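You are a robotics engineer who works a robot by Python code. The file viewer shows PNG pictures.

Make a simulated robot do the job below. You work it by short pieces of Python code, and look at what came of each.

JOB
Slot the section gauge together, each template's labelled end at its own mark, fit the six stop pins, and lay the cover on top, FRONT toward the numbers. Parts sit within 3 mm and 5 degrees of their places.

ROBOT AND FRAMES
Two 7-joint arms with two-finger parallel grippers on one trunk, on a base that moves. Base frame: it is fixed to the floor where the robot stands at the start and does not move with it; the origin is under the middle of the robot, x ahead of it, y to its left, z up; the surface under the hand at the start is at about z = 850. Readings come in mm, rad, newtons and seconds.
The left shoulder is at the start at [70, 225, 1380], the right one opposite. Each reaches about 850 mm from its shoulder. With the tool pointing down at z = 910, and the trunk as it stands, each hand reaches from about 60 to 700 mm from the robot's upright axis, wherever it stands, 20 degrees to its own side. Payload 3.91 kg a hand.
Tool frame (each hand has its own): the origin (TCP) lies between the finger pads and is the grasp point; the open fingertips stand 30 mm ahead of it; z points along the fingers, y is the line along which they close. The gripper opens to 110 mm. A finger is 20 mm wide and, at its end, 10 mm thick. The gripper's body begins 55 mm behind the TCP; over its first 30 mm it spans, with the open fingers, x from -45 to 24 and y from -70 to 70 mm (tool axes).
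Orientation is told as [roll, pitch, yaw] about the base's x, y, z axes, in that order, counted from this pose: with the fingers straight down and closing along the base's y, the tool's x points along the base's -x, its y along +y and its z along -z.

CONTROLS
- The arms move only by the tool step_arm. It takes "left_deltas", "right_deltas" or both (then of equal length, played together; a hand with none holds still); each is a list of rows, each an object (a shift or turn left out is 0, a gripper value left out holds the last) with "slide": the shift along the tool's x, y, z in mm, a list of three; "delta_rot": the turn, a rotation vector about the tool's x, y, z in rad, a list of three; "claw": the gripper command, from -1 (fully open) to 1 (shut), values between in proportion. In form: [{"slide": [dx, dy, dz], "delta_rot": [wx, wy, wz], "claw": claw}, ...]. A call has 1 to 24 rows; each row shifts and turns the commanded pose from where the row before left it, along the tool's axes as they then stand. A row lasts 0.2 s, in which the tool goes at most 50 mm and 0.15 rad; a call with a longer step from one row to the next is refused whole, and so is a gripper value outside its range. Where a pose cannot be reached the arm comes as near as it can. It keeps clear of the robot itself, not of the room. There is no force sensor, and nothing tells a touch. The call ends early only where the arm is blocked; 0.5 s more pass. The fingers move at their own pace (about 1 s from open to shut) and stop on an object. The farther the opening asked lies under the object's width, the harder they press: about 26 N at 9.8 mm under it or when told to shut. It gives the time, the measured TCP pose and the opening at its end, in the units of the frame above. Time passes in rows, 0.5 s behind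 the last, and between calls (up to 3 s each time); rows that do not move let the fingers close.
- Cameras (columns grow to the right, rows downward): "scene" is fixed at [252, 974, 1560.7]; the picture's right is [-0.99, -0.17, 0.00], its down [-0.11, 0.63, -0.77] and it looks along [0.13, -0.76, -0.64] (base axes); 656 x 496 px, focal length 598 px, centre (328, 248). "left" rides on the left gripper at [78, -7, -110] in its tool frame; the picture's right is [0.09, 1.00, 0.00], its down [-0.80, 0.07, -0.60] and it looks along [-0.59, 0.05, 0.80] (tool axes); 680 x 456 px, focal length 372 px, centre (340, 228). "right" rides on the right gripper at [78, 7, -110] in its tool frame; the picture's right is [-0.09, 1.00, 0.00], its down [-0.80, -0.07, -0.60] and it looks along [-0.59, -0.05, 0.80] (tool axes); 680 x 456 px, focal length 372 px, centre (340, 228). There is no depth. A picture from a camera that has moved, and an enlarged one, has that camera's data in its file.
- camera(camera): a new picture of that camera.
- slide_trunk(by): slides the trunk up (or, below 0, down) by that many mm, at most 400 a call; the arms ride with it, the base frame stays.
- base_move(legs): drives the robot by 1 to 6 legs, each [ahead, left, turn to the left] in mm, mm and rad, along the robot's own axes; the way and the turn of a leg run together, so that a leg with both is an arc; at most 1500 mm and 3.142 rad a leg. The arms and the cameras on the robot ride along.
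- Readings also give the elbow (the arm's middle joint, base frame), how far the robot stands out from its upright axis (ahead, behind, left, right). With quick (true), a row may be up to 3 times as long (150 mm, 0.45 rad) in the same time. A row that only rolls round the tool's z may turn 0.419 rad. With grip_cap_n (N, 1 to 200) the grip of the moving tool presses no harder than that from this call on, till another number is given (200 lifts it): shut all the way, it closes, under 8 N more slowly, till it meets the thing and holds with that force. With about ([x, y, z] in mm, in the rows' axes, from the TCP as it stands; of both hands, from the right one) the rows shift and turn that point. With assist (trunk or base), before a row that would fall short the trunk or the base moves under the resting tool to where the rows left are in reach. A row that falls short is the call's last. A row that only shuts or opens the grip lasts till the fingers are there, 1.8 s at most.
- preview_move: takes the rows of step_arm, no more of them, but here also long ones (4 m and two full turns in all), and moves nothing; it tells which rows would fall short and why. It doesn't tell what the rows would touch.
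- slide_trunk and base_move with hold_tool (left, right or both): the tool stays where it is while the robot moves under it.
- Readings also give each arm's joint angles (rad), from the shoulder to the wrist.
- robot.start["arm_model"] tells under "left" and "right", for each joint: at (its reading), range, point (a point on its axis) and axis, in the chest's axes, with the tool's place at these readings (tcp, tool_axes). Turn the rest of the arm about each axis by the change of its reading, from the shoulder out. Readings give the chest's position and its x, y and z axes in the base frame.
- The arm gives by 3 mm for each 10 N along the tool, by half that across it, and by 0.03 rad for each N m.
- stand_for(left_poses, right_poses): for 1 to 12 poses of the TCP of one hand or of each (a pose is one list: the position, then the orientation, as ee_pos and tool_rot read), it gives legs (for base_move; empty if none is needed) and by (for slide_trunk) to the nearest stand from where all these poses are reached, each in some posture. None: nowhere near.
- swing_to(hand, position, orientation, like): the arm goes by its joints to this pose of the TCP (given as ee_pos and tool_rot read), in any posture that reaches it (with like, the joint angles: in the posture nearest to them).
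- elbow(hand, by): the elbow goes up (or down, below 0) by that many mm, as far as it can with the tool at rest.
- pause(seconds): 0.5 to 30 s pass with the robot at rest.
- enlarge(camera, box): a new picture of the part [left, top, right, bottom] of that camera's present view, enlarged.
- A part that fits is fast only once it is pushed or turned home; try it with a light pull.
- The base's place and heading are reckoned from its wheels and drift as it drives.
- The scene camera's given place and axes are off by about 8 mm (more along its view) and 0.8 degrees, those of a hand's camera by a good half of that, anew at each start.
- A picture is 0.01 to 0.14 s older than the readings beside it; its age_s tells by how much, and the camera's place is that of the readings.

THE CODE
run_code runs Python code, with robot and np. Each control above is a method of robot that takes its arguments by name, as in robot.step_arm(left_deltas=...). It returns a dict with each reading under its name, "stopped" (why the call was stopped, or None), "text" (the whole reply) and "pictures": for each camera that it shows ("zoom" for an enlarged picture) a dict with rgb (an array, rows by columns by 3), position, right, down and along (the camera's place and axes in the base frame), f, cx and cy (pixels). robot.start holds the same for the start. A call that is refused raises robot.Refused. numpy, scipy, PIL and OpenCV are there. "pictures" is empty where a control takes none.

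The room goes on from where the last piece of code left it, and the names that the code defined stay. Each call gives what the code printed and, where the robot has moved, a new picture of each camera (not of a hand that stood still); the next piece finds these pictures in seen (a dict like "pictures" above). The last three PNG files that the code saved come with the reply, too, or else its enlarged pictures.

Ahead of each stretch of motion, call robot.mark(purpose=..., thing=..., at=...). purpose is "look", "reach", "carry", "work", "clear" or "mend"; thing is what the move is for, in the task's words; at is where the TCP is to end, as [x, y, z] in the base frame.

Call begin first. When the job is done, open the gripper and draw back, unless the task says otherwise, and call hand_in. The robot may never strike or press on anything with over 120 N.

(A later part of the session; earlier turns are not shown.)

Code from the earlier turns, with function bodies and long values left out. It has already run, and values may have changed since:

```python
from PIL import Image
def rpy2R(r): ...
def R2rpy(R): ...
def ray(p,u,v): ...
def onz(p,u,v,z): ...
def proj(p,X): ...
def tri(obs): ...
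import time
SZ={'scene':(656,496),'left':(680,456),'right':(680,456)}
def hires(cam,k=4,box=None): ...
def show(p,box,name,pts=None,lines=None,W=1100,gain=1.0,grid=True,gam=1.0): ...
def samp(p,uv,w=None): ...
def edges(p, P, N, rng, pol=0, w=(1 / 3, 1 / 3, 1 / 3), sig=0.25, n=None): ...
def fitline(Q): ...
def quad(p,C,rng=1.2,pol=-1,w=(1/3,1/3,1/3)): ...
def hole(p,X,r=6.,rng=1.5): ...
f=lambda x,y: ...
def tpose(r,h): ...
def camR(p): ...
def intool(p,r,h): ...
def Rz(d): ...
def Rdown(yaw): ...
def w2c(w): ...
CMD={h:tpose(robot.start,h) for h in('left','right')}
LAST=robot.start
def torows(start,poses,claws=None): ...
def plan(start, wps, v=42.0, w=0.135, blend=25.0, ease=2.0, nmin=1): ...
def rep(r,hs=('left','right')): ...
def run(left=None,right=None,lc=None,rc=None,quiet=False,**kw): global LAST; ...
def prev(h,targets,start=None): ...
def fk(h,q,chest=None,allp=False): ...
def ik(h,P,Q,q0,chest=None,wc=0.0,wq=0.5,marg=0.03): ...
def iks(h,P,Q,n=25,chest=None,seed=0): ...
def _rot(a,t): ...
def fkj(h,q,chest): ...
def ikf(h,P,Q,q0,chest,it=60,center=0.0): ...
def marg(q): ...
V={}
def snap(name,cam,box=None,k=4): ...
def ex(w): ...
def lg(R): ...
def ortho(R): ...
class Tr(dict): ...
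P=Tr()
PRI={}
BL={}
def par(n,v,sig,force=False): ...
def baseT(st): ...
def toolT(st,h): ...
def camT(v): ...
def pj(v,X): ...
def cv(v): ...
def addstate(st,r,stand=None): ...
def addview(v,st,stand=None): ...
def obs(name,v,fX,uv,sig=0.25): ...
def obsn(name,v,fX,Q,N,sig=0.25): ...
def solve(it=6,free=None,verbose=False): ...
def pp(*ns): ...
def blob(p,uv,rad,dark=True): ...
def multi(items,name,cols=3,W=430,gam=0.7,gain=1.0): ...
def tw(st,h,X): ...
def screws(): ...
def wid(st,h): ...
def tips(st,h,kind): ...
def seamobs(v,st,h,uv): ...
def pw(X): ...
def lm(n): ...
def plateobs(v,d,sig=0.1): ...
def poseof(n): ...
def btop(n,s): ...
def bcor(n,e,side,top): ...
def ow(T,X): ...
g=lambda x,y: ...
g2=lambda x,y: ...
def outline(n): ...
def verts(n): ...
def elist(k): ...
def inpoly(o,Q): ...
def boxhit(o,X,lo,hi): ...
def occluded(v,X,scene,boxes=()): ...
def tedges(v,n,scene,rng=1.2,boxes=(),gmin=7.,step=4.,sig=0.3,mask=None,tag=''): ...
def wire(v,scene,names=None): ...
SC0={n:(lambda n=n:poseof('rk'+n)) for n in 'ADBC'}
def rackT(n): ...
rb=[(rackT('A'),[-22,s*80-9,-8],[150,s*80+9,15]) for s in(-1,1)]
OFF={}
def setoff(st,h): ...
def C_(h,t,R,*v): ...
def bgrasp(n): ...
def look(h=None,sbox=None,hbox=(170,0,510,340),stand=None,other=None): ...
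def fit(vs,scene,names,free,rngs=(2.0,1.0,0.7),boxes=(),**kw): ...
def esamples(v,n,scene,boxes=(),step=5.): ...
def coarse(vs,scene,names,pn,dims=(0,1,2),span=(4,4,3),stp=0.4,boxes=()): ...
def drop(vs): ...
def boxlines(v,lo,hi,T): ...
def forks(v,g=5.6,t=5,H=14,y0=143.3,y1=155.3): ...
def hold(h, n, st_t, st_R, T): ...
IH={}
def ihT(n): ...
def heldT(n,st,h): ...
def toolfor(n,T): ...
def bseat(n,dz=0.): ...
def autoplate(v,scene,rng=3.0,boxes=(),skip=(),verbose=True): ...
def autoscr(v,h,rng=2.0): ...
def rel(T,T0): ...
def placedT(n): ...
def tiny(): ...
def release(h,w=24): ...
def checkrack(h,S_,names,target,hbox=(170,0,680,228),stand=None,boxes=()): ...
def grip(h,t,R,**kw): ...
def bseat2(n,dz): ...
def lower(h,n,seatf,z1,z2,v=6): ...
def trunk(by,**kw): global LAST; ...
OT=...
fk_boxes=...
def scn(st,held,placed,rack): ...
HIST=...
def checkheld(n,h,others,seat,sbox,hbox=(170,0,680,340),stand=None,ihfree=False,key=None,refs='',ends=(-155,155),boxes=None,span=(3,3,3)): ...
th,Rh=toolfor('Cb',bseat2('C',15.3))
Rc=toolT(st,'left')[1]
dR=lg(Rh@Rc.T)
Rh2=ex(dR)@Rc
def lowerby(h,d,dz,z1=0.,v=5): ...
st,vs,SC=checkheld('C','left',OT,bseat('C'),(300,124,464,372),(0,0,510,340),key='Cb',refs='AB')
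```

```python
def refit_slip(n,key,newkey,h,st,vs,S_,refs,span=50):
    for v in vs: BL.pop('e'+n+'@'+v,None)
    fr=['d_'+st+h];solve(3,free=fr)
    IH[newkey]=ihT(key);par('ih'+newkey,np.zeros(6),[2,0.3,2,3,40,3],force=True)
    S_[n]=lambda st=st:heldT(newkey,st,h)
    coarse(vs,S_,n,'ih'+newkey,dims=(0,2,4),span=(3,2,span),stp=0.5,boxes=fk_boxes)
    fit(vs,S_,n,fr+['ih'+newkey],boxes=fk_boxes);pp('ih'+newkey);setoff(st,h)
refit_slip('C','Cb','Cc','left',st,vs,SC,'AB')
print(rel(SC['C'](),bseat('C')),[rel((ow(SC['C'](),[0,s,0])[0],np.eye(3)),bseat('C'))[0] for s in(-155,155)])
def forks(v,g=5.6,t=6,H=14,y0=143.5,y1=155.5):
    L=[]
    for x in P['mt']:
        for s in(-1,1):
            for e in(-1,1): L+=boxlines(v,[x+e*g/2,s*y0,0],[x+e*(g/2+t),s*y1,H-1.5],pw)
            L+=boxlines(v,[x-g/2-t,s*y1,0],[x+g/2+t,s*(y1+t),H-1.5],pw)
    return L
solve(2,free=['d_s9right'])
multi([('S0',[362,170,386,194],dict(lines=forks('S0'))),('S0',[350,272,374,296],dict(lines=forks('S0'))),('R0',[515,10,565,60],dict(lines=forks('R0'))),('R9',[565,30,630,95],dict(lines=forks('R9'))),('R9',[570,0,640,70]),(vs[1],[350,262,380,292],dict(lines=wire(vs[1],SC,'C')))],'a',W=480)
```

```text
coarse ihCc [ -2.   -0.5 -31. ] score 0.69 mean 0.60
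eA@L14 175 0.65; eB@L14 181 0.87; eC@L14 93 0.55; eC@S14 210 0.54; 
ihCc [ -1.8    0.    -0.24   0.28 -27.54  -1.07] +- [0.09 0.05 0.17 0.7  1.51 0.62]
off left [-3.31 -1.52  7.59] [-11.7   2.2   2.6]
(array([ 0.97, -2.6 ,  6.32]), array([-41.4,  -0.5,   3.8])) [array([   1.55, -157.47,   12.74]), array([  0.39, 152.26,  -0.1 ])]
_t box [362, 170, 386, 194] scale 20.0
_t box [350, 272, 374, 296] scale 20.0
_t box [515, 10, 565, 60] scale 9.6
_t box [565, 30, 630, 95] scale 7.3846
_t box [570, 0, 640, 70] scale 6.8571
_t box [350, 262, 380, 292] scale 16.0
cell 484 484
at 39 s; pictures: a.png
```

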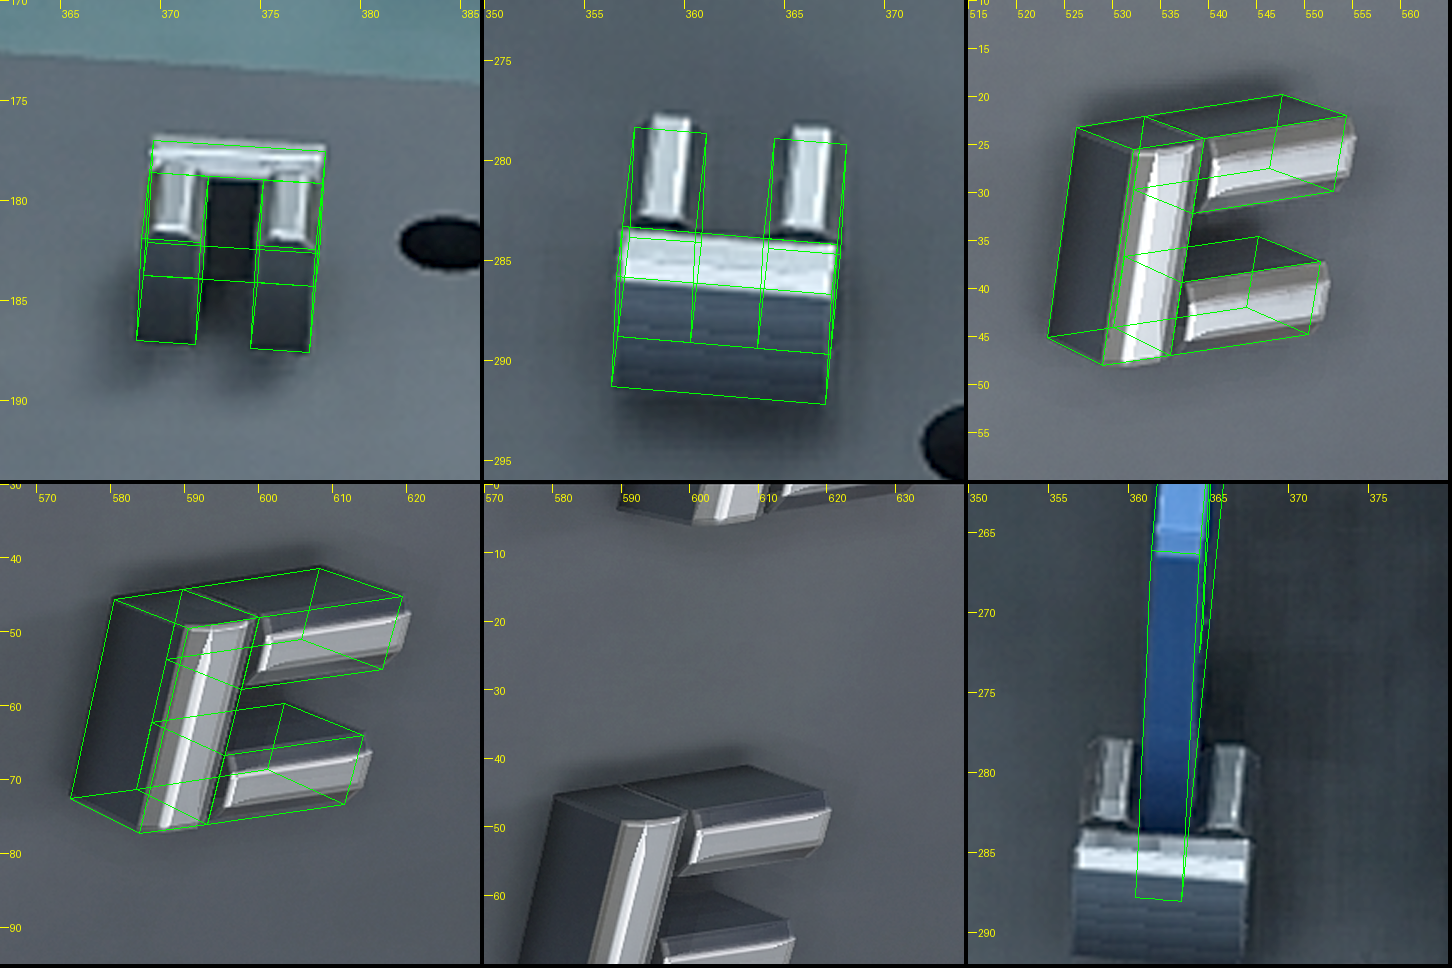

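```python
ch=np.array(LAST['chest position'])
q0=np.array(LAST['right_joint angles'])
Pt=np.array([300,-215,1050.])
for seed in ([1.6,0.9,-1.9,2.3,-1.3,-0.1,1.2],[1.3,0.7,-1.9,2.3,-1.3,-0.4,1.0],[1.9,0.5,-2.2,2.3,-1.1,0,1.3]):
    q1,e=ikf('right',Pt,Rdown(90),seed,ch,center=0.3);print(q1,e,marg(q1),fkj('right',q1,ch)[3][3])
for s in np.linspace(0,1,9):
    p_,R_,_,pts=fkj('right',q0+s*(q1-q0),ch);print(p_.round(0),R_[:,2],pts[3].round(0))
tiny()
```

```text
[ 1.66  1.07 -2.    2.37 -1.29 -0.21  1.26] 0.00023283641265399807 [1.3  1.47 0.56 0.14 0.17 1.8  1.74] [ 227.76 -479.53 1394.5 ]
[ 1.66  1.07 -2.    2.37 -1.29 -0.21  1.26] 0.0002330089254944582 [1.3  1.47 0.56 0.14 0.17 1.8  1.74] [ 227.75 -479.54 1394.47]
[ 1.66  1.07 -2.    2.37 -1.29 -0.21  1.26] 0.0002325084854878905 [1.3  1.47 0.56 0.14 0.18 1.8  1.74] [ 227.77 -479.52 1394.55]
[ 383. -217. 1128.] [ 0.01  0.   -1.  ] [ 237. -411. 1551.]
[ 387. -315. 1148.] [ 0.09 -0.06 -0.99] [ 167. -452. 1557.]
[ 364. -370. 1144.] [ 0.12 -0.04 -0.99] [ 107. -486. 1532.]
[ 340. -374. 1119.] [ 0.13  0.04 -0.99] [  70. -509. 1485.]
[ 325. -339. 1089.] [ 0.11  0.15 -0.98] [  63. -522. 1431.]
[ 318. -283. 1067.] [ 0.07  0.24 -0.97] [  85. -525. 1384.]
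[ 310. -230. 1057.] [ 0.02  0.26 -0.96] [ 128. -518. 1359.]
[ 302. -203. 1051.] [-0.02  0.18 -0.98] [ 181. -502. 1362.]
[ 300. -215. 1050.] [-0.  0. -1.] [ 228. -480. 1395.]
at 39 s; pictures: a.png
```

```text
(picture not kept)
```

```python
def bpose(n,znear,zfar,ynear=155.2,xn=0.,xf=0.):
    t,R=bseat(n);a=np.arcsin((znear-zfar)/310.);yaw=(xf-xn)/310.
    Q=ex([0,0,yaw])@ex([a,0,0]);c=np.array([xn,ynear,znear])-Q@[0,155,0]
    return t+R@c,R@Q
IH['Cd']=ihT('Cc');par('ihCd',np.zeros(6),[0.8,0.3,0.6,2,10,2],force=True)
OFF['left']=(np.array([-4.1,-1.3,0.3]),ex([-0.001,0.003,0.002]))
th,Rh=toolfor('Cd',bpose('C',4.,16.5,154.6,0,-0.3))
robot.mark(purpose='mend',thing='template C',at=[float(x) for x in th])
r=run(left=plan(CMD['left'],[C_('left',th,Rh,6)],ease=1))
robot.mark(purpose='look',thing='far end of template C, from over the numbered templates',at=[300.,-215.,1050.])
r=robot.swing_to(hand='right',position=[300.,-215.,1050.],orientation=[0,0,float(np.pi/2)],like=[float(x) for x in q1]);LAST=r
CMD['right']=(np.array([300.,-215,1050]),Rdown(90));rep(r)
st,vs=look('left',(300,124,464,372),(0,0,510,340),other=('right',(0,0,680,340)))
show(V[vs[1]],[0,0,680,340],'a',W=1400,gam=0.7,lines=forks(vs[1]))
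```

```text
left pos [332.3 106.3 957.9] err [-4.04 -0.8   1.04] roterr(mrad) [-0.5  2.7  2.1] w 4.8 q [1.389, 0.548, -1.974, 1.995, -1.199, -0.346, 1.471]
t 40.2 stopped None base [0.1, 0.8, 0.001] chest [5.2, -0.6, 1387.6]
left pos [331.9 105.9 958.4] err [-4.44 -1.2   1.54] roterr(mrad) [-0.6  4.7  2.1] w 4.8 q [1.382, 0.545, -1.976, 1.986, -1.192, -0.349, 1.466]
right pos [ 299.3 -215.  1050.3] err [-0.7  0.   0.3] roterr(mrad) [-1.  -0.   0.2] w 110.1 q [1.642, 1.08, -1.983, 2.386, -1.302, -0.229, 1.267]
t 45.9 stopped None base [0.1, 0.9, 0.001] chest [5.5, 0.6, 1389.1]
a box [0, 0, 680, 340] scale 2.0588
at 46 s; pictures: scene, right, left, a.png
```

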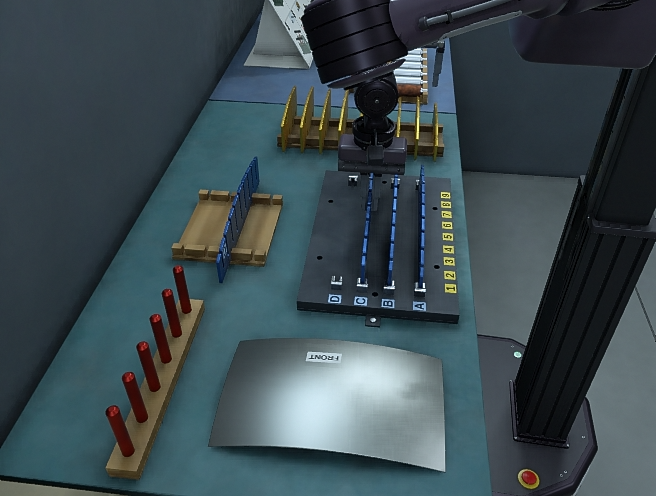

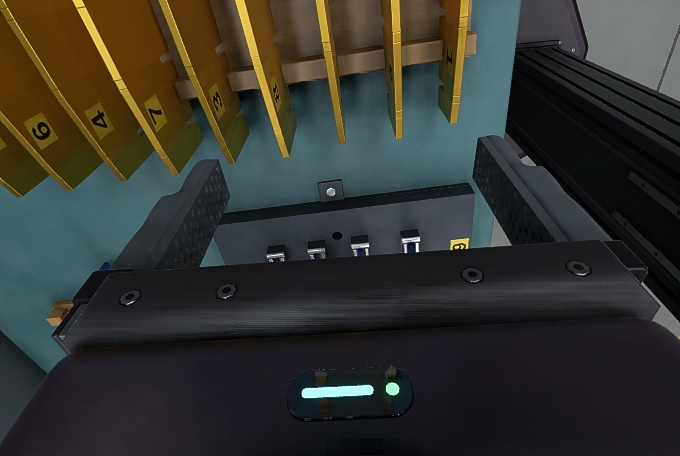

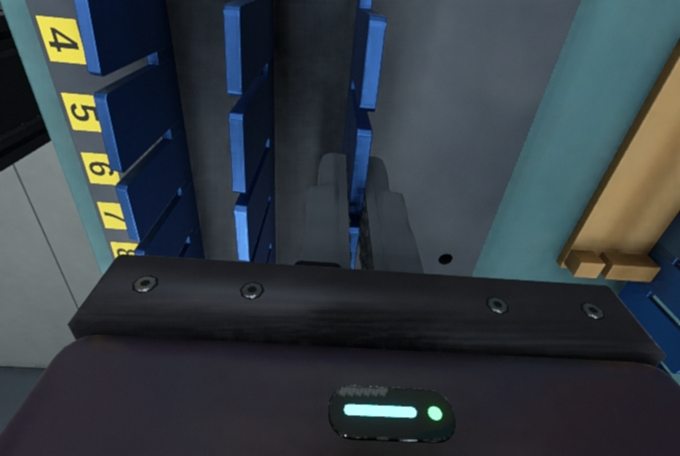

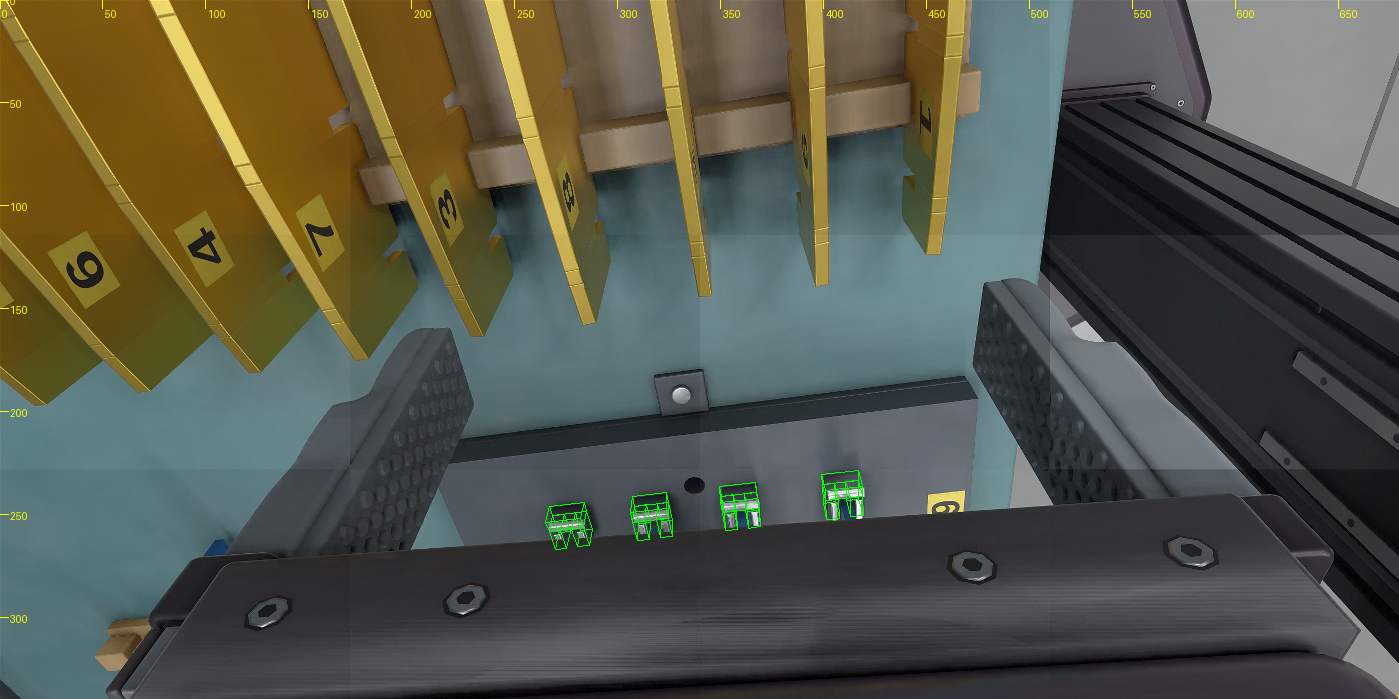

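```python
vL,vR,vS=vs
SC=dict(OT);SC['C']=lambda st=st:heldT('Cd',st,'left');fr=['d_'+st+'left']
autoscr(vS,'left');solve(3,free=fr)
coarse([vL],SC,'AB','d_'+st+'left',span=(3,3,3),stp=0.3,boxes=fk_boxes);fit([vL],SC,'AB',fr,boxes=fk_boxes,rngs=(1.5,1.0))
autoplate(vL,SC,1.5);solve(3,free=fr)
coarse([vL,vS],SC,'C','ihCd',dims=(0,2,4),span=(2,2,16),stp=0.4,boxes=fk_boxes);fit([vL,vS],SC,'C',fr+['ihCd'],boxes=fk_boxes)
pp('ihCd');print(rel(SC['C'](),bseat('C')),[rel((ow(SC['C'](),[0,s,0])[0],np.eye(3)),bseat('C'))[0] for s in(-155,155)]);setoff(st,'left')
c,X,r_,e=hole(cv(vR),pw(lm('hR'))[0],5.05,4.0);print(X-pw(lm('hR'))[0],r_,e);plateobs(vR,{'hR':c},0.15);solve(3,free=['d_'+st+'right'])
Wc=ow(SC['C'](),verts('C'));k=len(Wc)//2
ln=[pj(vR,Wc[[k-1,0,k,2*k-1]])]
multi([(vR,[300,233,335,268]),(vR,[300,233,335,268],dict(lines=ln+forks(vR))),(vR,[343,228,378,263]),(vR,[392,223,427,258]),(vR,[375,50,415,100]),(vR,[315,55,355,105])],'a',W=480)
```

```text
S15 screws [0, 1, 2, 3] [0.1  0.34] [93, 89, 81, 88]
coarse d_s15left [-0.3 -0.9 -0.9] score 0.59 mean 0.29
eA@L15 184 0.69; eB@L15 189 0.80; 
L15 plate marks [] 
coarse ihCd [-0.  -0.4 -2.4] score 0.64 mean 0.58
eA@L15 184 0.66; eB@L15 189 0.82; eC@L15 95 0.45; eC@S15 202 0.45; 
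ihCd [-0.13 -0.01 -0.14 -0.05 -2.8   0.92] +- [0.09 0.05 0.16 0.66 1.48 0.6 ]
(array([-0.42, -0.99,  9.84]), array([-41.3,   4.3,  -4.1])) [array([  -1.03, -155.86,   16.25]), array([  0.2 , 153.87,   3.44])]
off left [-3.99 -2.02 -0.24] [ 0.6  7.3 -0.3]
[-0.87  0.47  0.  ] 5.178189946527283 0.03471618498186402
_t box [300, 233, 335, 268] scale 13.7143
_t box [300, 233, 335, 268] scale 13.7143
_t box [343, 228, 378, 263] scale 13.7143
_t box [392, 223, 427, 258] scale 13.7143
_t box [375, 50, 415, 100] scale 9.6
_t box [315, 55, 355, 105] scale 9.6
cell 484 484
at 46 s; pictures: a.png
```

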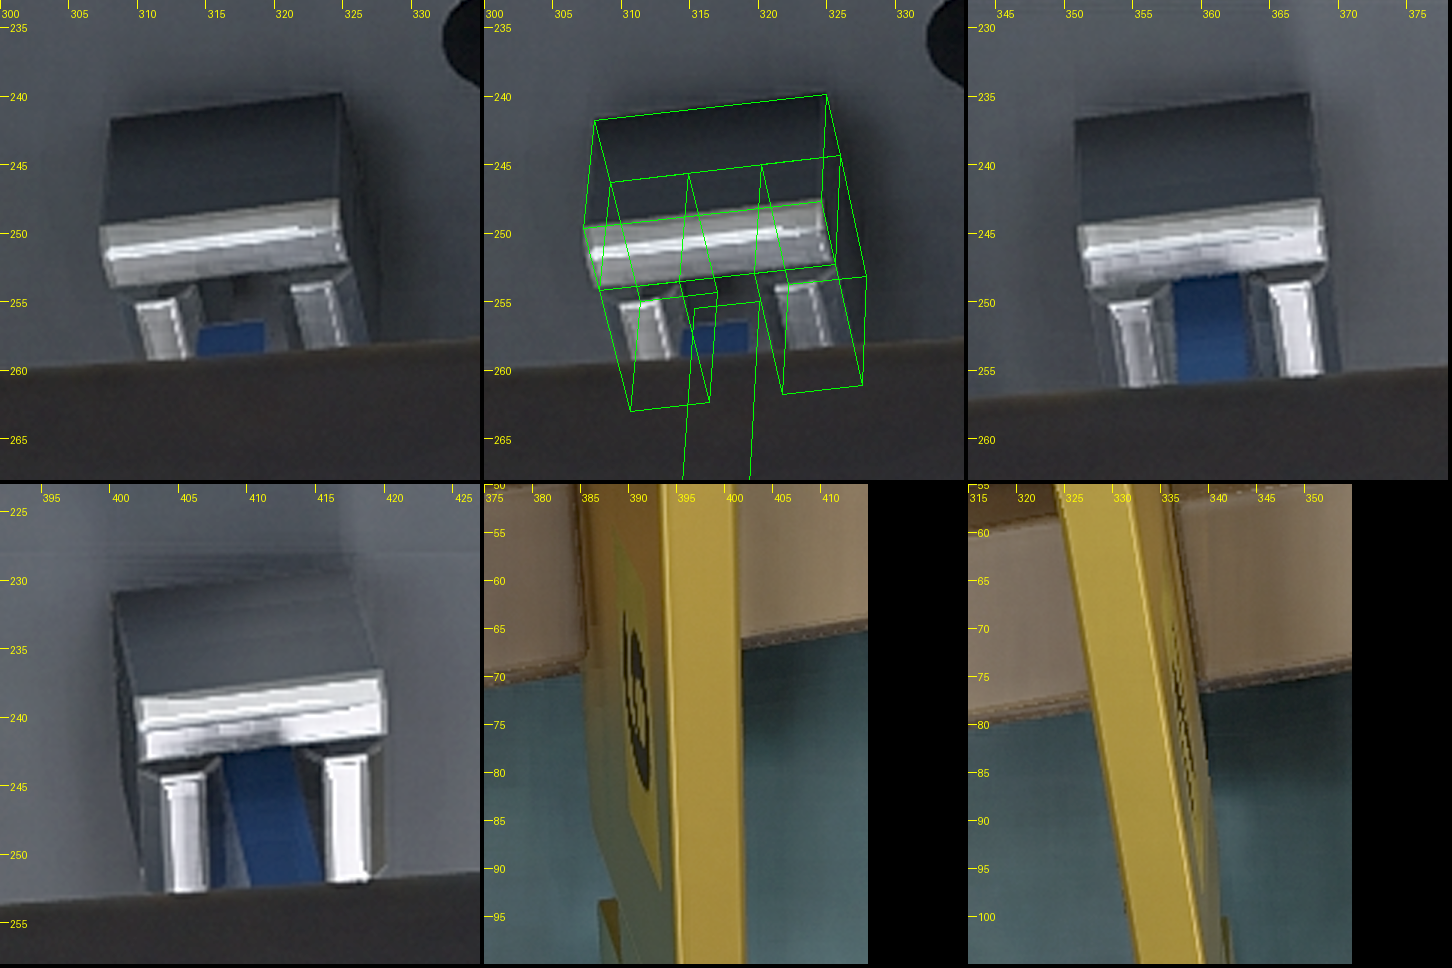

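```python
def pivot(h,c,w,d=(0,0,0),start=None):
    p,R=start or CMD[h];Q=ex(w);c=np.array(c)-OFF[h][0]
    return c+Q@(p-c)+np.array(d,float),Q@R
ax=bseat('C')[1][:,0];cn=ow(SC['C'](),[0,155,0])[0]
tg=pivot('left',cn,ax*0.021,(0,0,0))
robot.mark(purpose='carry',thing='template C',at=[float(x) for x in toolfor('Cd',bseat('C'))[0]])
r=run(left=plan(CMD['left'],[tg+(2.,)],ease=1))
z=robot.enlarge(camera='right',box=[280,225,393,301])
Image.fromarray(z['pictures']['zoom']['rgb'][60:260,100:360]).resize((780,600)).save('a.png')
```

```text
left pos [332.7 104.4 953.9] err [-3.73 -0.99  0.25] roterr(mrad) [-5.3 -0.7  2. ] w 4.8 q [1.377, 0.524, -1.979, 1.972, -1.204, -0.356, 1.48]
t 46.7 stopped None base [0.1, 0.9, 0.001] chest [5.4, 0.5, 1389.2]
at 47 s; pictures: scene, a.png
```

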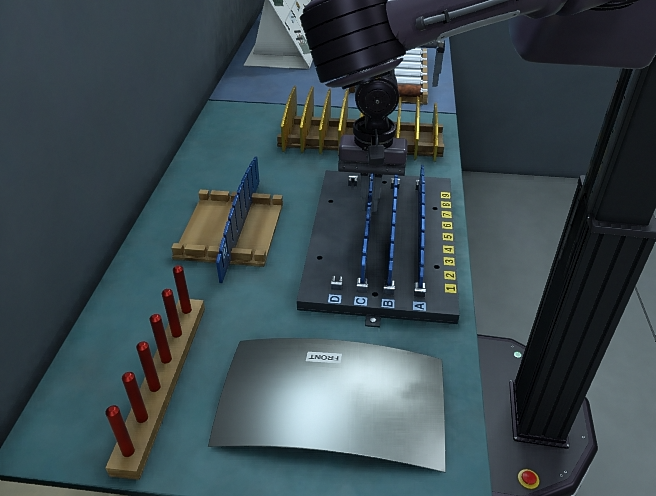

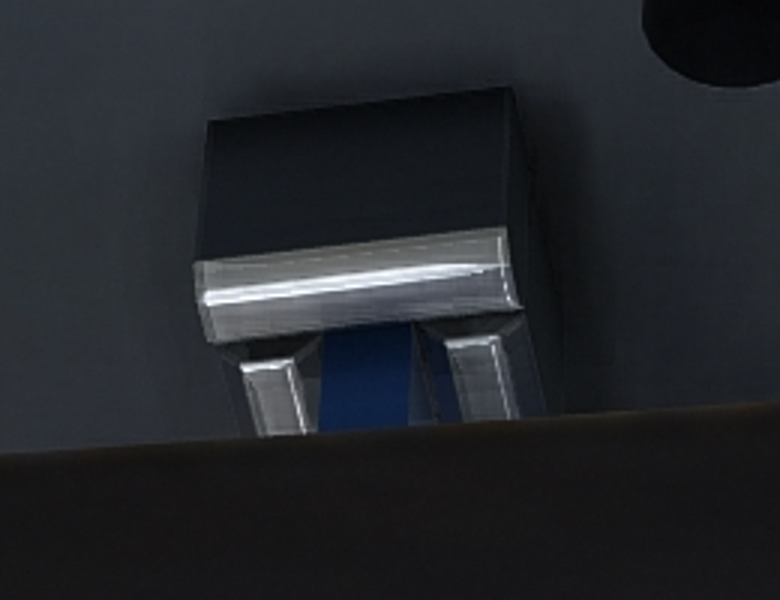

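```python
tg=pivot('left',cn,ax*0.022,(0,0,-4.6))
r=run(left=plan(CMD['left'],[tg+(3.,)],ease=1))
st,vs,SC=checkheld('C','left',OT,bseat('C'),(300,124,464,372),(0,0,510,340),key='Cd',refs='AB')
multi([(vs[1],[345,175,420,305],dict(lines=wire(vs[1],SC,'C')))],'a',cols=2,W=500)
```

```text
left pos [332.4 103.5 946.6] err [-4.12 -0.17  0.95] roterr(mrad) [3.4 5.7 4.4] w 4.8 q [1.363, 0.48, -1.986, 1.93, -1.225, -0.354, 1.494]
t 47.9 stopped None base [0.1, 0.9, 0.001] chest [5.0, 0.2, 1389.2]
S16 screws [0, 1, 2, 3] [ 0.04 -0.44] [87, 99, 90, 100]
coarse d_s16left [-0.3 -0.9 -0.9] score 0.58 mean 0.28
eA@L16 162 0.59; eB@L16 164 0.76; 
L16 plate marks [] 
eA@L16 162 0.51; eB@L16 164 0.84; eC@L16 94 0.51; eC@S16 205 0.54; 
C rel seat (array([-0.01, -0.64, -0.69]), array([ 5. ,  3.9, -3.8])) ih [-0.13 -0.01 -0.14 -0.05 -2.8   0.92]
off left [-3.63 -1.78  0.5 ] [3.9 7.1 0.2]
ends [array([  -0.6 , -155.64,   -1.46]), array([  0.58, 154.35,   0.09])]
_t box [345, 175, 420, 305] scale 3.8462
cell 292 504
at 48 s; pictures: scene, left, a.png
```

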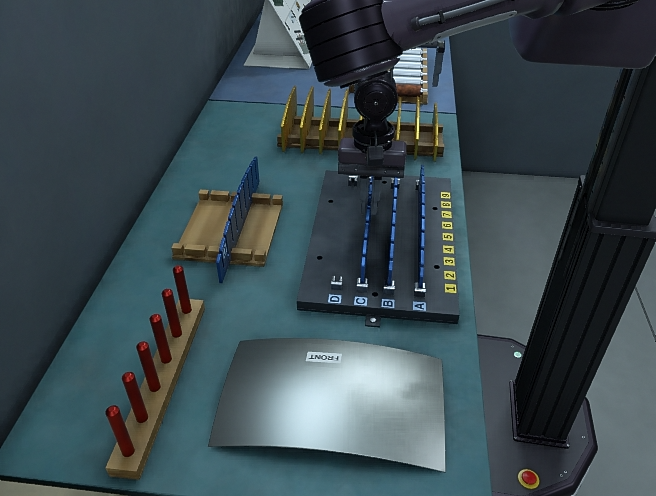

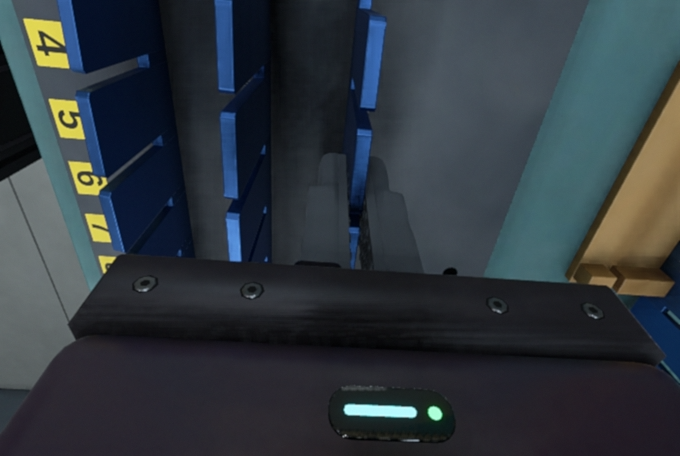

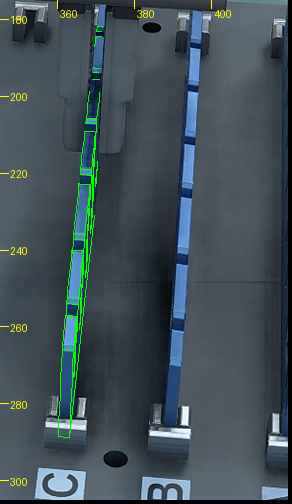

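```python
par('plC',np.zeros(6),[0.5,0.5,0.3,2,10,2])
robot.mark(purpose='clear',thing='template C',at=[float(x) for x in CMD['left'][0]+[0,0,55]])
release('left')
OFF['left']=(np.array([-1.5,-0.2,0.3]),ex([0,0,0.001]))
t,R=bgrasp('D')
robot.mark(purpose='reach',thing='template D',at=[float(x) for x in t])
p0=CMD['left'][0]
ps=plan(CMD['left'],[(p0+[0,0,62],CMD['left'][1],30),C_('left',t+[0,0,65],R),C_('left',t,R,25)],blend=22)
r=run(left=ps)
S_={n:rackT(n) for n in 'D'}
st,vs=checkrack('left',S_,'D',(t,R),hbox=(170,0,510,228),boxes=rb)
snap('S17','scene',[300,124,464,372]);addview('S17',st);snap('R17','right',[170,0,510,340]);addview('R17',st)
SP={n:placedT(n) for n in 'ABC'}
multi([(vs[0],[250,0,500,280],dict(lines=wire(vs[0],S_))),('S17',[345,145,440,305],dict(lines=wire('S17',SP)))],'a',W=700)
```

```text
left pos [570.9 116.5 931.7] err [-2.97 -0.53  1.31] roterr(mrad) [ 1.8  3.1 -2.3] w 23.9 q [1.417, 0.202, -2.054, 0.969, -1.056, 0.15, 0.897]
t 52.2 stopped None base [0.1, 0.9, 0.001] chest [6.0, -1.9, 1389.3]
coarse d_s17left [ 0.4  0.4 -1. ] score 0.67 mean 0.37
eD@L17 179 0.38; 
tool - target [-1.02 -0.02 -0.29] [ 2.5  3.1 -3.1]
off left [-2.52 -0.22  0.01] [ 2.5  3.1 -2.1]
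_t box [250, 0, 500, 280] scale 2.5
_t box [345, 145, 440, 305] scale 4.375
cell 629 704
at 52 s; pictures: scene, left, a.png
```

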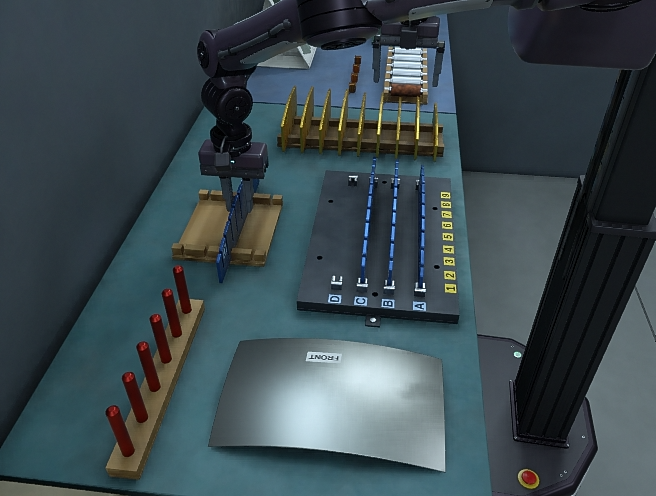

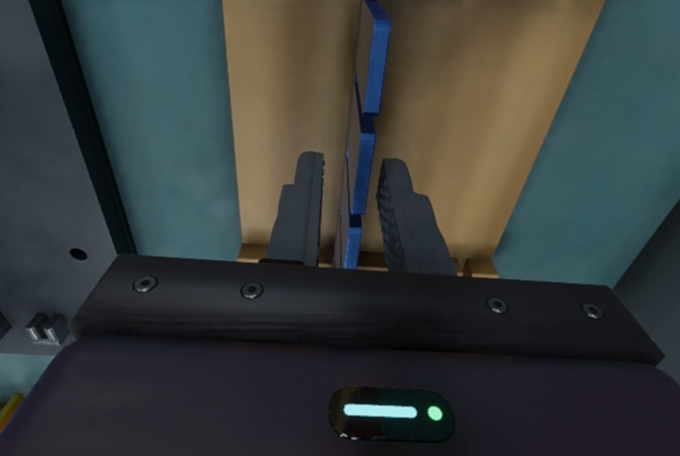

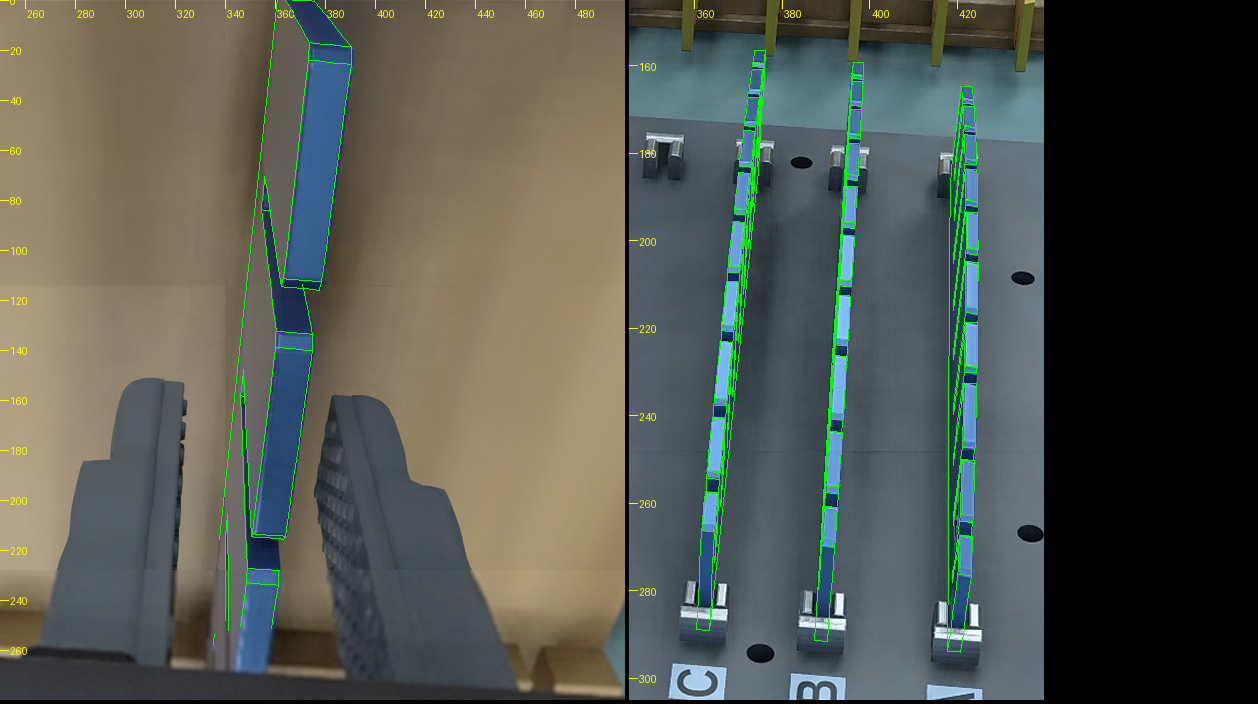

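```python
from scipy.spatial import cKDTree
def tedges(v,n,scene,rng=1.2,boxes=(),gmin=7.,step=4.,sig=0.3,mask=None,tag=''):
    p=V[v];fT=scene[n];W_=verts(n);k=len(W_)//2;I=[];J=[];F=[];E=[];U=[]
    for e,(i,j) in enumerate(elist(k)):
        l=np.linalg.norm(W_[i]-W_[j])
        m=max(2,int(l/1.0));use=max(1,int(step))
        for a,fr in enumerate((np.arange(m)+.5)/m):
            I.append(i);J.append(j);F.append(fr);E.append(e)
            U.append(l>=3.5 and min(fr,1-fr)*l>=1.2 and (a%use==1 or (l<7 and a%2==1)))
    I,J,F,E,U=np.array(I),np.array(J),np.array(F)[:,None],np.array(E),np.array(U)
    Wd=ow(fT(),W_);X=Wd[I]*(1-F)+Wd[J]*F;D=Wd[J]-Wd[I];D/=np.linalg.norm(D,axis=1)[:,None]
    c,R=camT(v);uv=pj(v,X);Wp,Hp=SZ[p['cam']];name='e'+n+tag
    ok=((X-c)@R[:,2]>20)&(uv[:,0]>3)&(uv[:,0]<Wp-3)&(uv[:,1]>3)&(uv[:,1]<Hp-3)
    if 'box' in p: b=p['box'];ok&=(uv[:,0]>b[0])&(uv[:,0]<b[2])&(uv[:,1]>b[1])&(uv[:,1]<b[3])
    if ok.sum(): ok[ok]=~occluded(v,X[ok],scene,boxes)
    if mask is not None: ok&=mask(X,uv)
    if ok.sum()<3: BL.pop(name+'@'+v,None);return np.zeros((0,2))
    I,J,F,E,U,X,D,uv=[a[ok] for a in(I,J,F,E,U,X,D,uv)]
    T=pj(v,X+D)-uv;tl=np.linalg.norm(T,axis=1);N=np.c_[T[:,1],-T[:,0]]/tl[:,None]
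    U&=tl>0.12*p['f']/np.linalg.norm(X-c,axis=1)
    top=(W_[I,2]>30)&(W_[J,2]>30)&(np.abs(W_[I,0]-W_[J,0])<0.1)
    thr=0.9 if p['cam']=='scene' else 2.2;tr=cKDTree(uv);ii=np.where(U)[0]
    for a,nb in zip(ii,tr.query_ball_point(uv[ii],thr)):
        nb=np.array(nb);nb=nb[E[nb]!=E[a]]
        if len(nb) and not top[a] and ((np.abs(N[nb]@N[a])>0.85)&(np.abs((uv[nb]-uv[a])@N[a])>0.06)).any(): U[a]=False
    I,J,F,uv,N=I[U],J[U],F[U],uv[U],N[U]
    if len(I)<3: BL.pop(name+'@'+v,None);return np.zeros((0,2))
    Q,g,t=edges(p,uv,N,rng,0,None,sig=0.2 if p['cam']=='scene' else 0.35)
    ok=(g>gmin)&(np.abs(t)<rng*0.95);I,J,F,Q,N=I[ok],J[ok],F[ok],Q[ok],N[ok]
    def fX():
        W=verts(n);return ow(fT(),W[I]*(1-F)+W[J]*F)
    if len(Q)<3: BL.pop(name+'@'+v,None);return Q
    obsn(name,v,fX,Q,N,sig);return Q
for n in 'ABC': PRI['pl'+n]=(np.zeros(6),np.array([0.2,0.5,0.05,0.2,10,1.0]))
drop(['L12','S12','L13','S13','L14','S14','L15','S15','L16','S16','L11','S11'])
HIST=[(['S0','L0','L1'],SC0,'ADBC',rb)]+HIST[:-1]+[(['S17','R17'],SP,'ABC',fk_boxes),(['L17'],{'D':rackT('D')},'D',rb),(['L13','S13'],scn('s13',None,'AB','D')|{'C':lambda:heldT('Cb','s13','left')},'ABC',fk_boxes),(['L15','S15','R15'],scn('s15',None,'AB','D')|{'C':lambda:heldT('Cd','s15','left')},'ABC',fk_boxes)]
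for v in('R17',):
    c,X,r_,e=hole(cv(v),pw(lm('hR'))[0],5.05,4.0);plateobs(v,{'hR':c},0.15)
solve(2,free=['d_s17right'])
def refresh(H,rngs=(1.2,0.7)):
    for rng in rngs:
        for vv,S_,ns,bx in H:
            for v in vv:
                for n in ns: tedges(v,n,S_,rng*(0.6 if v[0]=='S' else 1.3),bx,sig=0.25 if v[0]=='S' else 0.5)
        solve(3)
t0=time.time();refresh(HIST);print(time.time()-t0)
def resid(pre='eps'):
    for k in BL:
        if k[0] in pre: r_=BL[k][0]();print(k,len(r_),'%.2f'%np.median(np.abs(r_)),end='; ')
    print()
resid()
pp('cs','m_left','m_right','plate','bsh','bso','plA','plB','plC','ihA','ihB','ihC','ihCb','ihCd')
for s_,k_ in(('s10','C'),('s13','Cb'),('s15','Cd')): print(s_,[rel((ow(heldT(k_,s_,'left'),[0,s,0])[0],np.eye(3)),bseat('C'))[0] for s in(-155,155)])
tiny()
```

```text
20.29702663421631
scr@L0 8 0.35; scr@R0 8 0.10; scr@S1 8 0.57; seam@L1 2 1.37; seam@R0 2 1.03; plate@S0 38 0.18; plate@L1 2 0.54; plate@R0 2 0.09; plate@R1 2 0.08; eA@S0 252 0.31; eD@S0 327 0.16; eB@S0 416 0.16; eC@S0 464 0.26; eA@L0 386 0.22; eD@L0 328 0.21; eB@L0 229 0.31; eC@L0 185 0.26; eA@L1 157 0.41; eD@L1 162 0.27; eB@L1 225 0.30; eC@L1 257 0.32; eA@L2 100 0.54; eD@L2 116 0.21; eB@L2 164 0.49; eC@L2 52 0.37; plate@L3 10 0.18; scrleft@S3 8 0.29; eA@L3 86 0.49; eA@S3 127 0.35; plate@L4 10 0.31; scrleft@S4 8 0.29; eA@L4 86 0.52; eA@S4 134 0.37; plate@L5 6 0.15; scrleft@S5 8 0.11; eD@L6 120 0.45; eB@L6 127 0.54; eC@L6 150 0.35; plate@L7 12 0.20; scrleft@S7 8 0.18; eB@L7 90 0.45; eB@S7 84 0.25; plate@L8 8 0.37; scrleft@S8 8 0.44; eB@L8 83 0.39; eB@S8 85 0.34; eD@L9 156 0.22; eC@L9 104 0.48; plate@L10 2 0.19; scrleft@S10 8 0.30; eC@L10 93 0.39; eC@S10 91 0.22; eA@L10 168 0.30; eB@L10 171 0.34; eA@S10 217 0.36; eB@S10 122 0.37; scrleft@S11 8 0.26; eA@L7 149 0.34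; eA@S7 194 0.36; eA@L8 148 0.32; eA@S8 173 0.36; scrleft@S12 8 0.21; plate@L12 2 0.08; scrleft@S13 8 0.19; plate@L13 2 0.03; scrleft@S14 8 0.20; scrleft@S15 8 0.24; plate@R15 2 0.05; scrleft@S16 8 0.06; eD@L17 120 0.39; plate@R17 2 0.06; eA@S17 220 0.36; eB@S17 149 0.32; eC@S17 149 0.15; eA@L13 159 0.29; eB@L13 166 0.36; eC@L13 90 0.34; eA@S13 220 0.36; eB@S13 125 0.37; eC@S13 81 0.15; eA@L15 151 0.32; eB@L15 164 0.26; eC@L15 79 0.39; eA@S15 219 0.36; eB@S15 117 0.28; eC@S15 93 0.27; 
cs [ 4.9  -5.03 -1.5   3.17  1.07  7.06] +- [0.67 1.21 1.02 0.47 0.39 0.62]
m_left [ 0.85 -6.18 -5.49 -6.82 -2.5  -5.8 ] +- [0.3  0.05 0.35 0.32 0.62 0.45]
m_right [-0.22 -3.66 -7.52 -1.21 -5.19  2.37] +- [0.32 0.06 0.35 0.41 0.9  0.51]
plate [310.29 102.07 870.36  54.79] +- [0.26 0.32 0.37 0.65]
bsh [310.28   4.78   5.57  19.92   1.53] +- [0.42 0.01 0.02 0.07 0.02]
bso [-0.27  1.53] +- [0.12 0.04]
plA [ 0.19  0.6  -0.03  0.03 -0.54  0.78] +- [0.11 0.12 0.05 0.19 0.56 0.26]
plB [ 0.27  0.4  -0.   -0.02 -1.03  0.42] +- [0.11 0.12 0.05 0.2  0.6  0.31]
plC [ 0.12 -0.12  0.    0.01  0.56 -0.25] +- [0.14 0.22 0.05 0.2  1.96 0.47]
ihA [-0.45 -0.2   0.04  3.02 -1.41 -0.11] +- [0.27 0.05 0.3  0.63 1.73 0.68]
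ihB [ 0.65 -0.12  0.03  1.67  4.38 -0.74] +- [0.27 0.06 0.3  0.65 1.84 0.69]
ihC [-0.43 -0.17 -0.11  1.01  1.11  0.63] +- [0.28 0.07 0.31 0.8  2.17 0.81]
ihCb [-0.5  -0.11 -0.09  0.56 -8.25  0.79] +- [0.27 0.07 0.31 0.79 1.89 0.8 ]
ihCd [-0.07 -0.09 -0.12  0.81 -2.51  1.2 ] +- [0.28 0.07 0.33 0.78 2.39 0.81]
s10 [array([  -2.64, -154.21,   17.53]), array([ -1.56, 155.78,  16.39])]
s13 [array([   0.79, -153.36,   16.75]), array([ -0.65, 156.63,  15.79])]
s15 [array([  -0.44, -155.42,   16.7 ]), array([  0.03, 154.31,   3.57])]
at 52 s; pictures: a.png
```

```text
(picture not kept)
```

```python
setoff('s17','left');t,R=bgrasp('D')
r=grip('left',t,R)
def hold(h,n,st_t,st_R,T):
    a,A=st_R.T@(T[0]-st_t),st_R.T@T[1];a[1]=-0.1
    IH[n]=(a,A);par('ih'+n,np.zeros(6),[0.8,0.12,0.6,2,6,1.5],force=True)
hold('left','D',t,R,poseof('rkD'))
if 2.5<r['left_width']<7:
    up=C_('left',t+[0,0,55],R,25)
    OFF['left']=(np.array([-3.6,-1.0,0.5]),ex([0.0,0.003,0.001]))
    th,Rh=toolfor('D',bseat2('D',17.))
    robot.mark(purpose='carry',thing='template D',at=[float(x) for x in toolfor('D',bseat('D'))[0]])
    ps=plan(CMD['left'],[up,C_('left',th+[0,0,25],Rh),C_('left',th,Rh,12)],blend=22)
    r=run(left=ps)
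    OT={n:placedT(n) for n in 'ABC'}
    st,vs,SC=checkheld('D','left',OT,bseat('D'),(280,124,444,372),(0,0,510,340),ihfree=True,refs='BC')
    def farend(n,key,st):
        v='R'+st[1:];snap(v,'right',[230,190,400,304]);addview(v,st);solve(2,free=['d_'+st+'right'])
        c,X,r_,e=hole(cv(v),pw(lm('hR'))[0],5.05,4.0);plateobs(v,{'hR':c},0.15);solve(3,free=['d_'+st+'right'])
        Wc=ow(heldT(key,st,'left'),verts(n));k=len(Wc)//2;return v,[pj(v,Wc[[k-1,0,k,2*k-1]])]
    v,ln=farend('D','D',st)
    multi([(v,[258,236,293,271]),(v,[258,236,293,271],dict(lines=ln+forks(v))),(vs[1],[322,262,352,292],dict(lines=wire(vs[1],SC,'D')))],'a',W=400)
```

```text
off left [-2.73 -0.55  0.  ] [ 2.2  3.6 -3.3]
left pos [571.4 116.6 932.2] err [-3.58 -0.46  1.46] roterr(mrad) [-1.8  4.4  1.5] w 5.0 q [1.415, 0.206, -2.049, 0.967, -1.052, 0.152, 0.899]
t 53.0 stopped None base [0.1, 0.9, 0.001] chest [5.9, -1.9, 1389.3]
left pos [375.2 105.8 962.6] err [-2.9  -0.99  1.19] roterr(mrad) [-0.8  2.8  2. ] w 5.0 q [1.501, 0.525, -2.046, 1.904, -1.101, -0.222, 1.396]
t 56.3 stopped None base [0.1, 0.9, 0.001] chest [4.1, -0.1, 1384.5]
S18 screws [0, 1, 2, 3] [ 0.04 -0.08] [92, 74, 85, 86]
coarse d_s18left [-0.3 -0.  -0.9] score 0.62 mean 0.28
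eB@L18 164 0.49; eC@L18 170 0.52; 
L18 plate marks [] 
coarse ihD [ 0.4 -0.4  7.6] score 0.55 mean 0.47
eB@L18 164 0.45; eC@L18 170 0.70; eD@L18 88 0.46; eD@S18 150 0.32; 
D rel seat (array([ 0.67,  0.5 , 17.57]), array([ 2.7, -0.3, -1.4])) ih [ 0.    0.02 -0.17  0.3   4.48  2.67]
off left [-3.02 -0.55  0.9 ] [-1.7  2.3  2.3]
ends [array([   0.45, -154.5 ,   17.15]), array([  0.88, 155.49,  18.  ])]
_t box [258, 236, 293, 271] scale 11.4286
_t box [258, 236, 293, 271] scale 11.4286
_t box [322, 262, 352, 292] scale 13.3333
cell 404 404
at 56 s; pictures: scene, left, a.png
```

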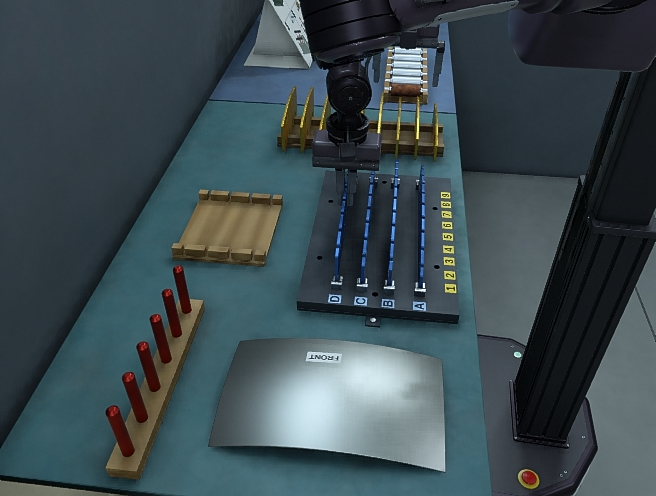

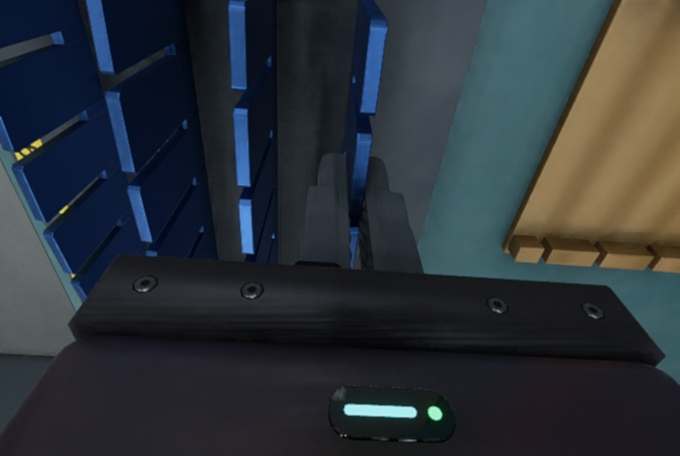

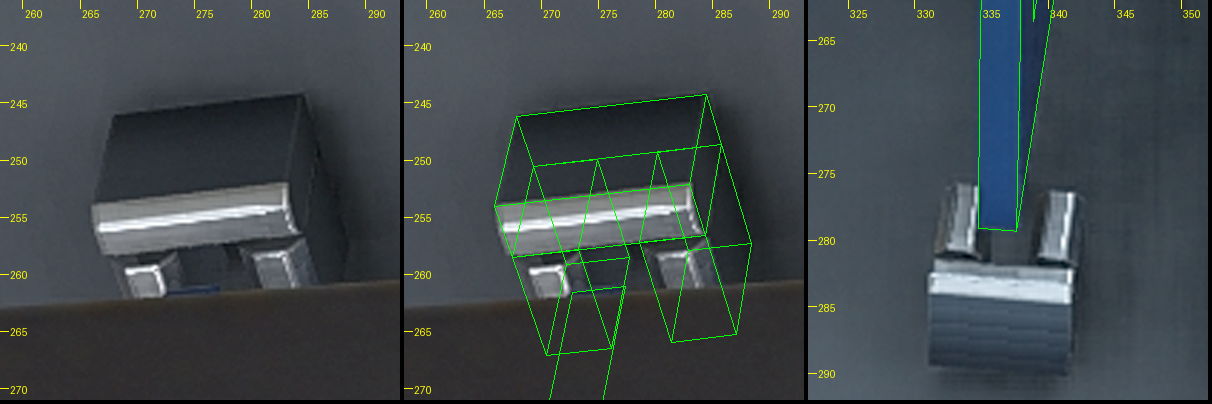

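```python
p_,R_=CMD['left']
r=run(left=[(p_+[-0.7,-0.3,-2.6],ex([-0.002,0,0])@R_)])
st,vs,SC=checkheld('D','left',OT,bseat('D'),(280,124,444,372),(0,0,510,340),refs='BC')
v,ln=farend('D','D',st)
multi([(v,[258,236,293,271]),(v,[258,236,293,271],dict(lines=ln)),(vs[1],[322,262,352,292],dict(lines=wire(vs[1],SC,'D')))],'a',W=300)
```

```text
left pos [374.8 105.2 960.3] err [-2.6  -1.29  1.49] roterr(mrad) [2.3 1.9 1. ] w 5.0 q [1.496, 0.525, -2.049, 1.902, -1.096, -0.227, 1.395]
t 56.8 stopped None base [0.1, 0.9, 0.001] chest [4.1, -0.1, 1384.5]
S19 screws [0, 1, 2, 3] [0.4  0.04] [88, 89, 87, 86]
coarse d_s19left [-0.3  0.3 -0.6] score 0.61 mean 0.28
eB@L19 168 0.51; eC@L19 170 0.49; 
L19 plate marks [] 
eB@L19 168 0.43; eC@L19 170 0.64; eD@L19 84 0.49; eD@S19 144 0.36; 
D rel seat (array([-0.38,  0.47, 15.02]), array([ 3.2, -0.3, -1.6])) ih [ 0.    0.02 -0.17  0.3   4.48  2.67]
off left [-3.36 -0.37  0.95] [0.8 2.4 2. ]
ends [array([  -0.64, -154.53,   14.52]), array([ -0.13, 155.47,  15.52])]
_t box [258, 236, 293, 271] scale 8.5714
_t box [258, 236, 293, 271] scale 8.5714
_t box [322, 262, 352, 292] scale 10.0
cell 304 304
at 57 s; pictures: scene, a.png
```

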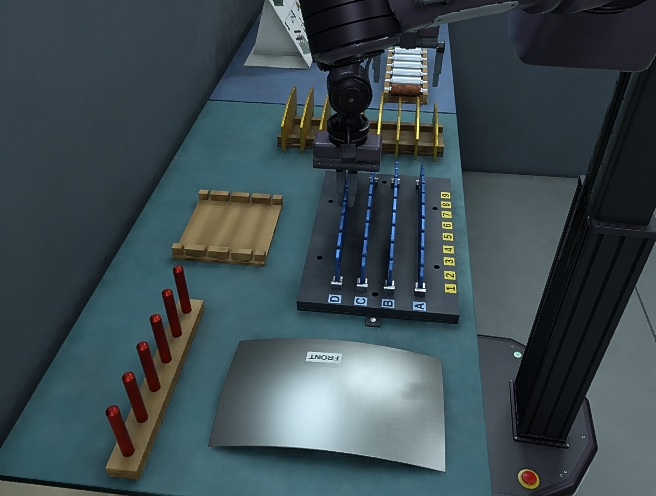

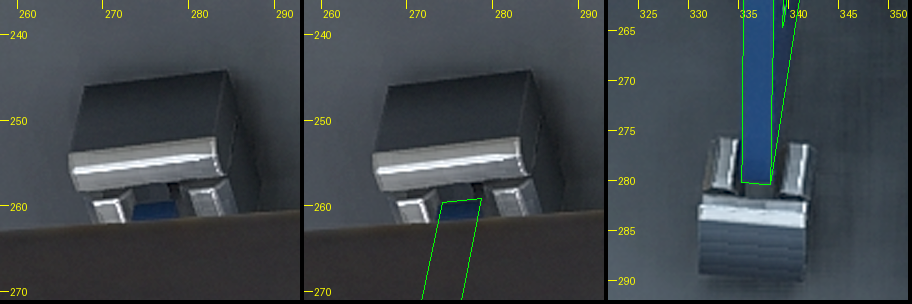

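```python
r=lowerby('left',[0.2,-0.1,0],16.0,2.5,v=4)
st,vs,SC=checkheld('D','left',OT,bseat('D'),(280,124,444,372),(0,0,510,340),refs='BC')
v,ln=farend('D','D',st)
multi([(v,[258,236,293,271]),(vs[1],[322,262,352,292],dict(lines=wire(vs[1],SC,'D')))],'a',W=300)
```

```text
left pos [373.9 105.  945.4] err [-3.7  -1.39  2.59] roterr(mrad) [-2.8  3.6  1. ] w 5.0 q [1.463, 0.515, -2.061, 1.868, -1.066, -0.246, 1.367]
t 58.2 stopped None base [0.1, 0.9, 0.001] chest [3.8, -0.1, 1384.7]
S20 screws [0, 1, 2, 3] [0.16 0.16] [86, 87, 93, 81]
coarse d_s20left [-0.3 -0.6 -1.2] score 0.59 mean 0.26
eB@L20 134 0.47; eC@L20 157 0.46; 
L20 plate marks [] 
eB@L20 134 0.46; eC@L20 157 0.62; eD@L20 75 0.50; eD@S20 134 0.38; 
D rel seat (array([-0.33, -0.47, -0.2 ]), array([-1.6, -0.8, -1.8])) ih [ 0.    0.02 -0.17  0.3   4.48  2.67]
off left [-3.52 -0.85  1.73] [-4.   1.6  1.9]
ends [array([  -0.61, -155.47,    0.04]), array([ -0.05, 154.53,  -0.44])]
_t box [258, 236, 293, 271] scale 8.5714
_t box [322, 262, 352, 292] scale 10.0
cell 304 304
at 58 s; pictures: scene, left, a.png
```

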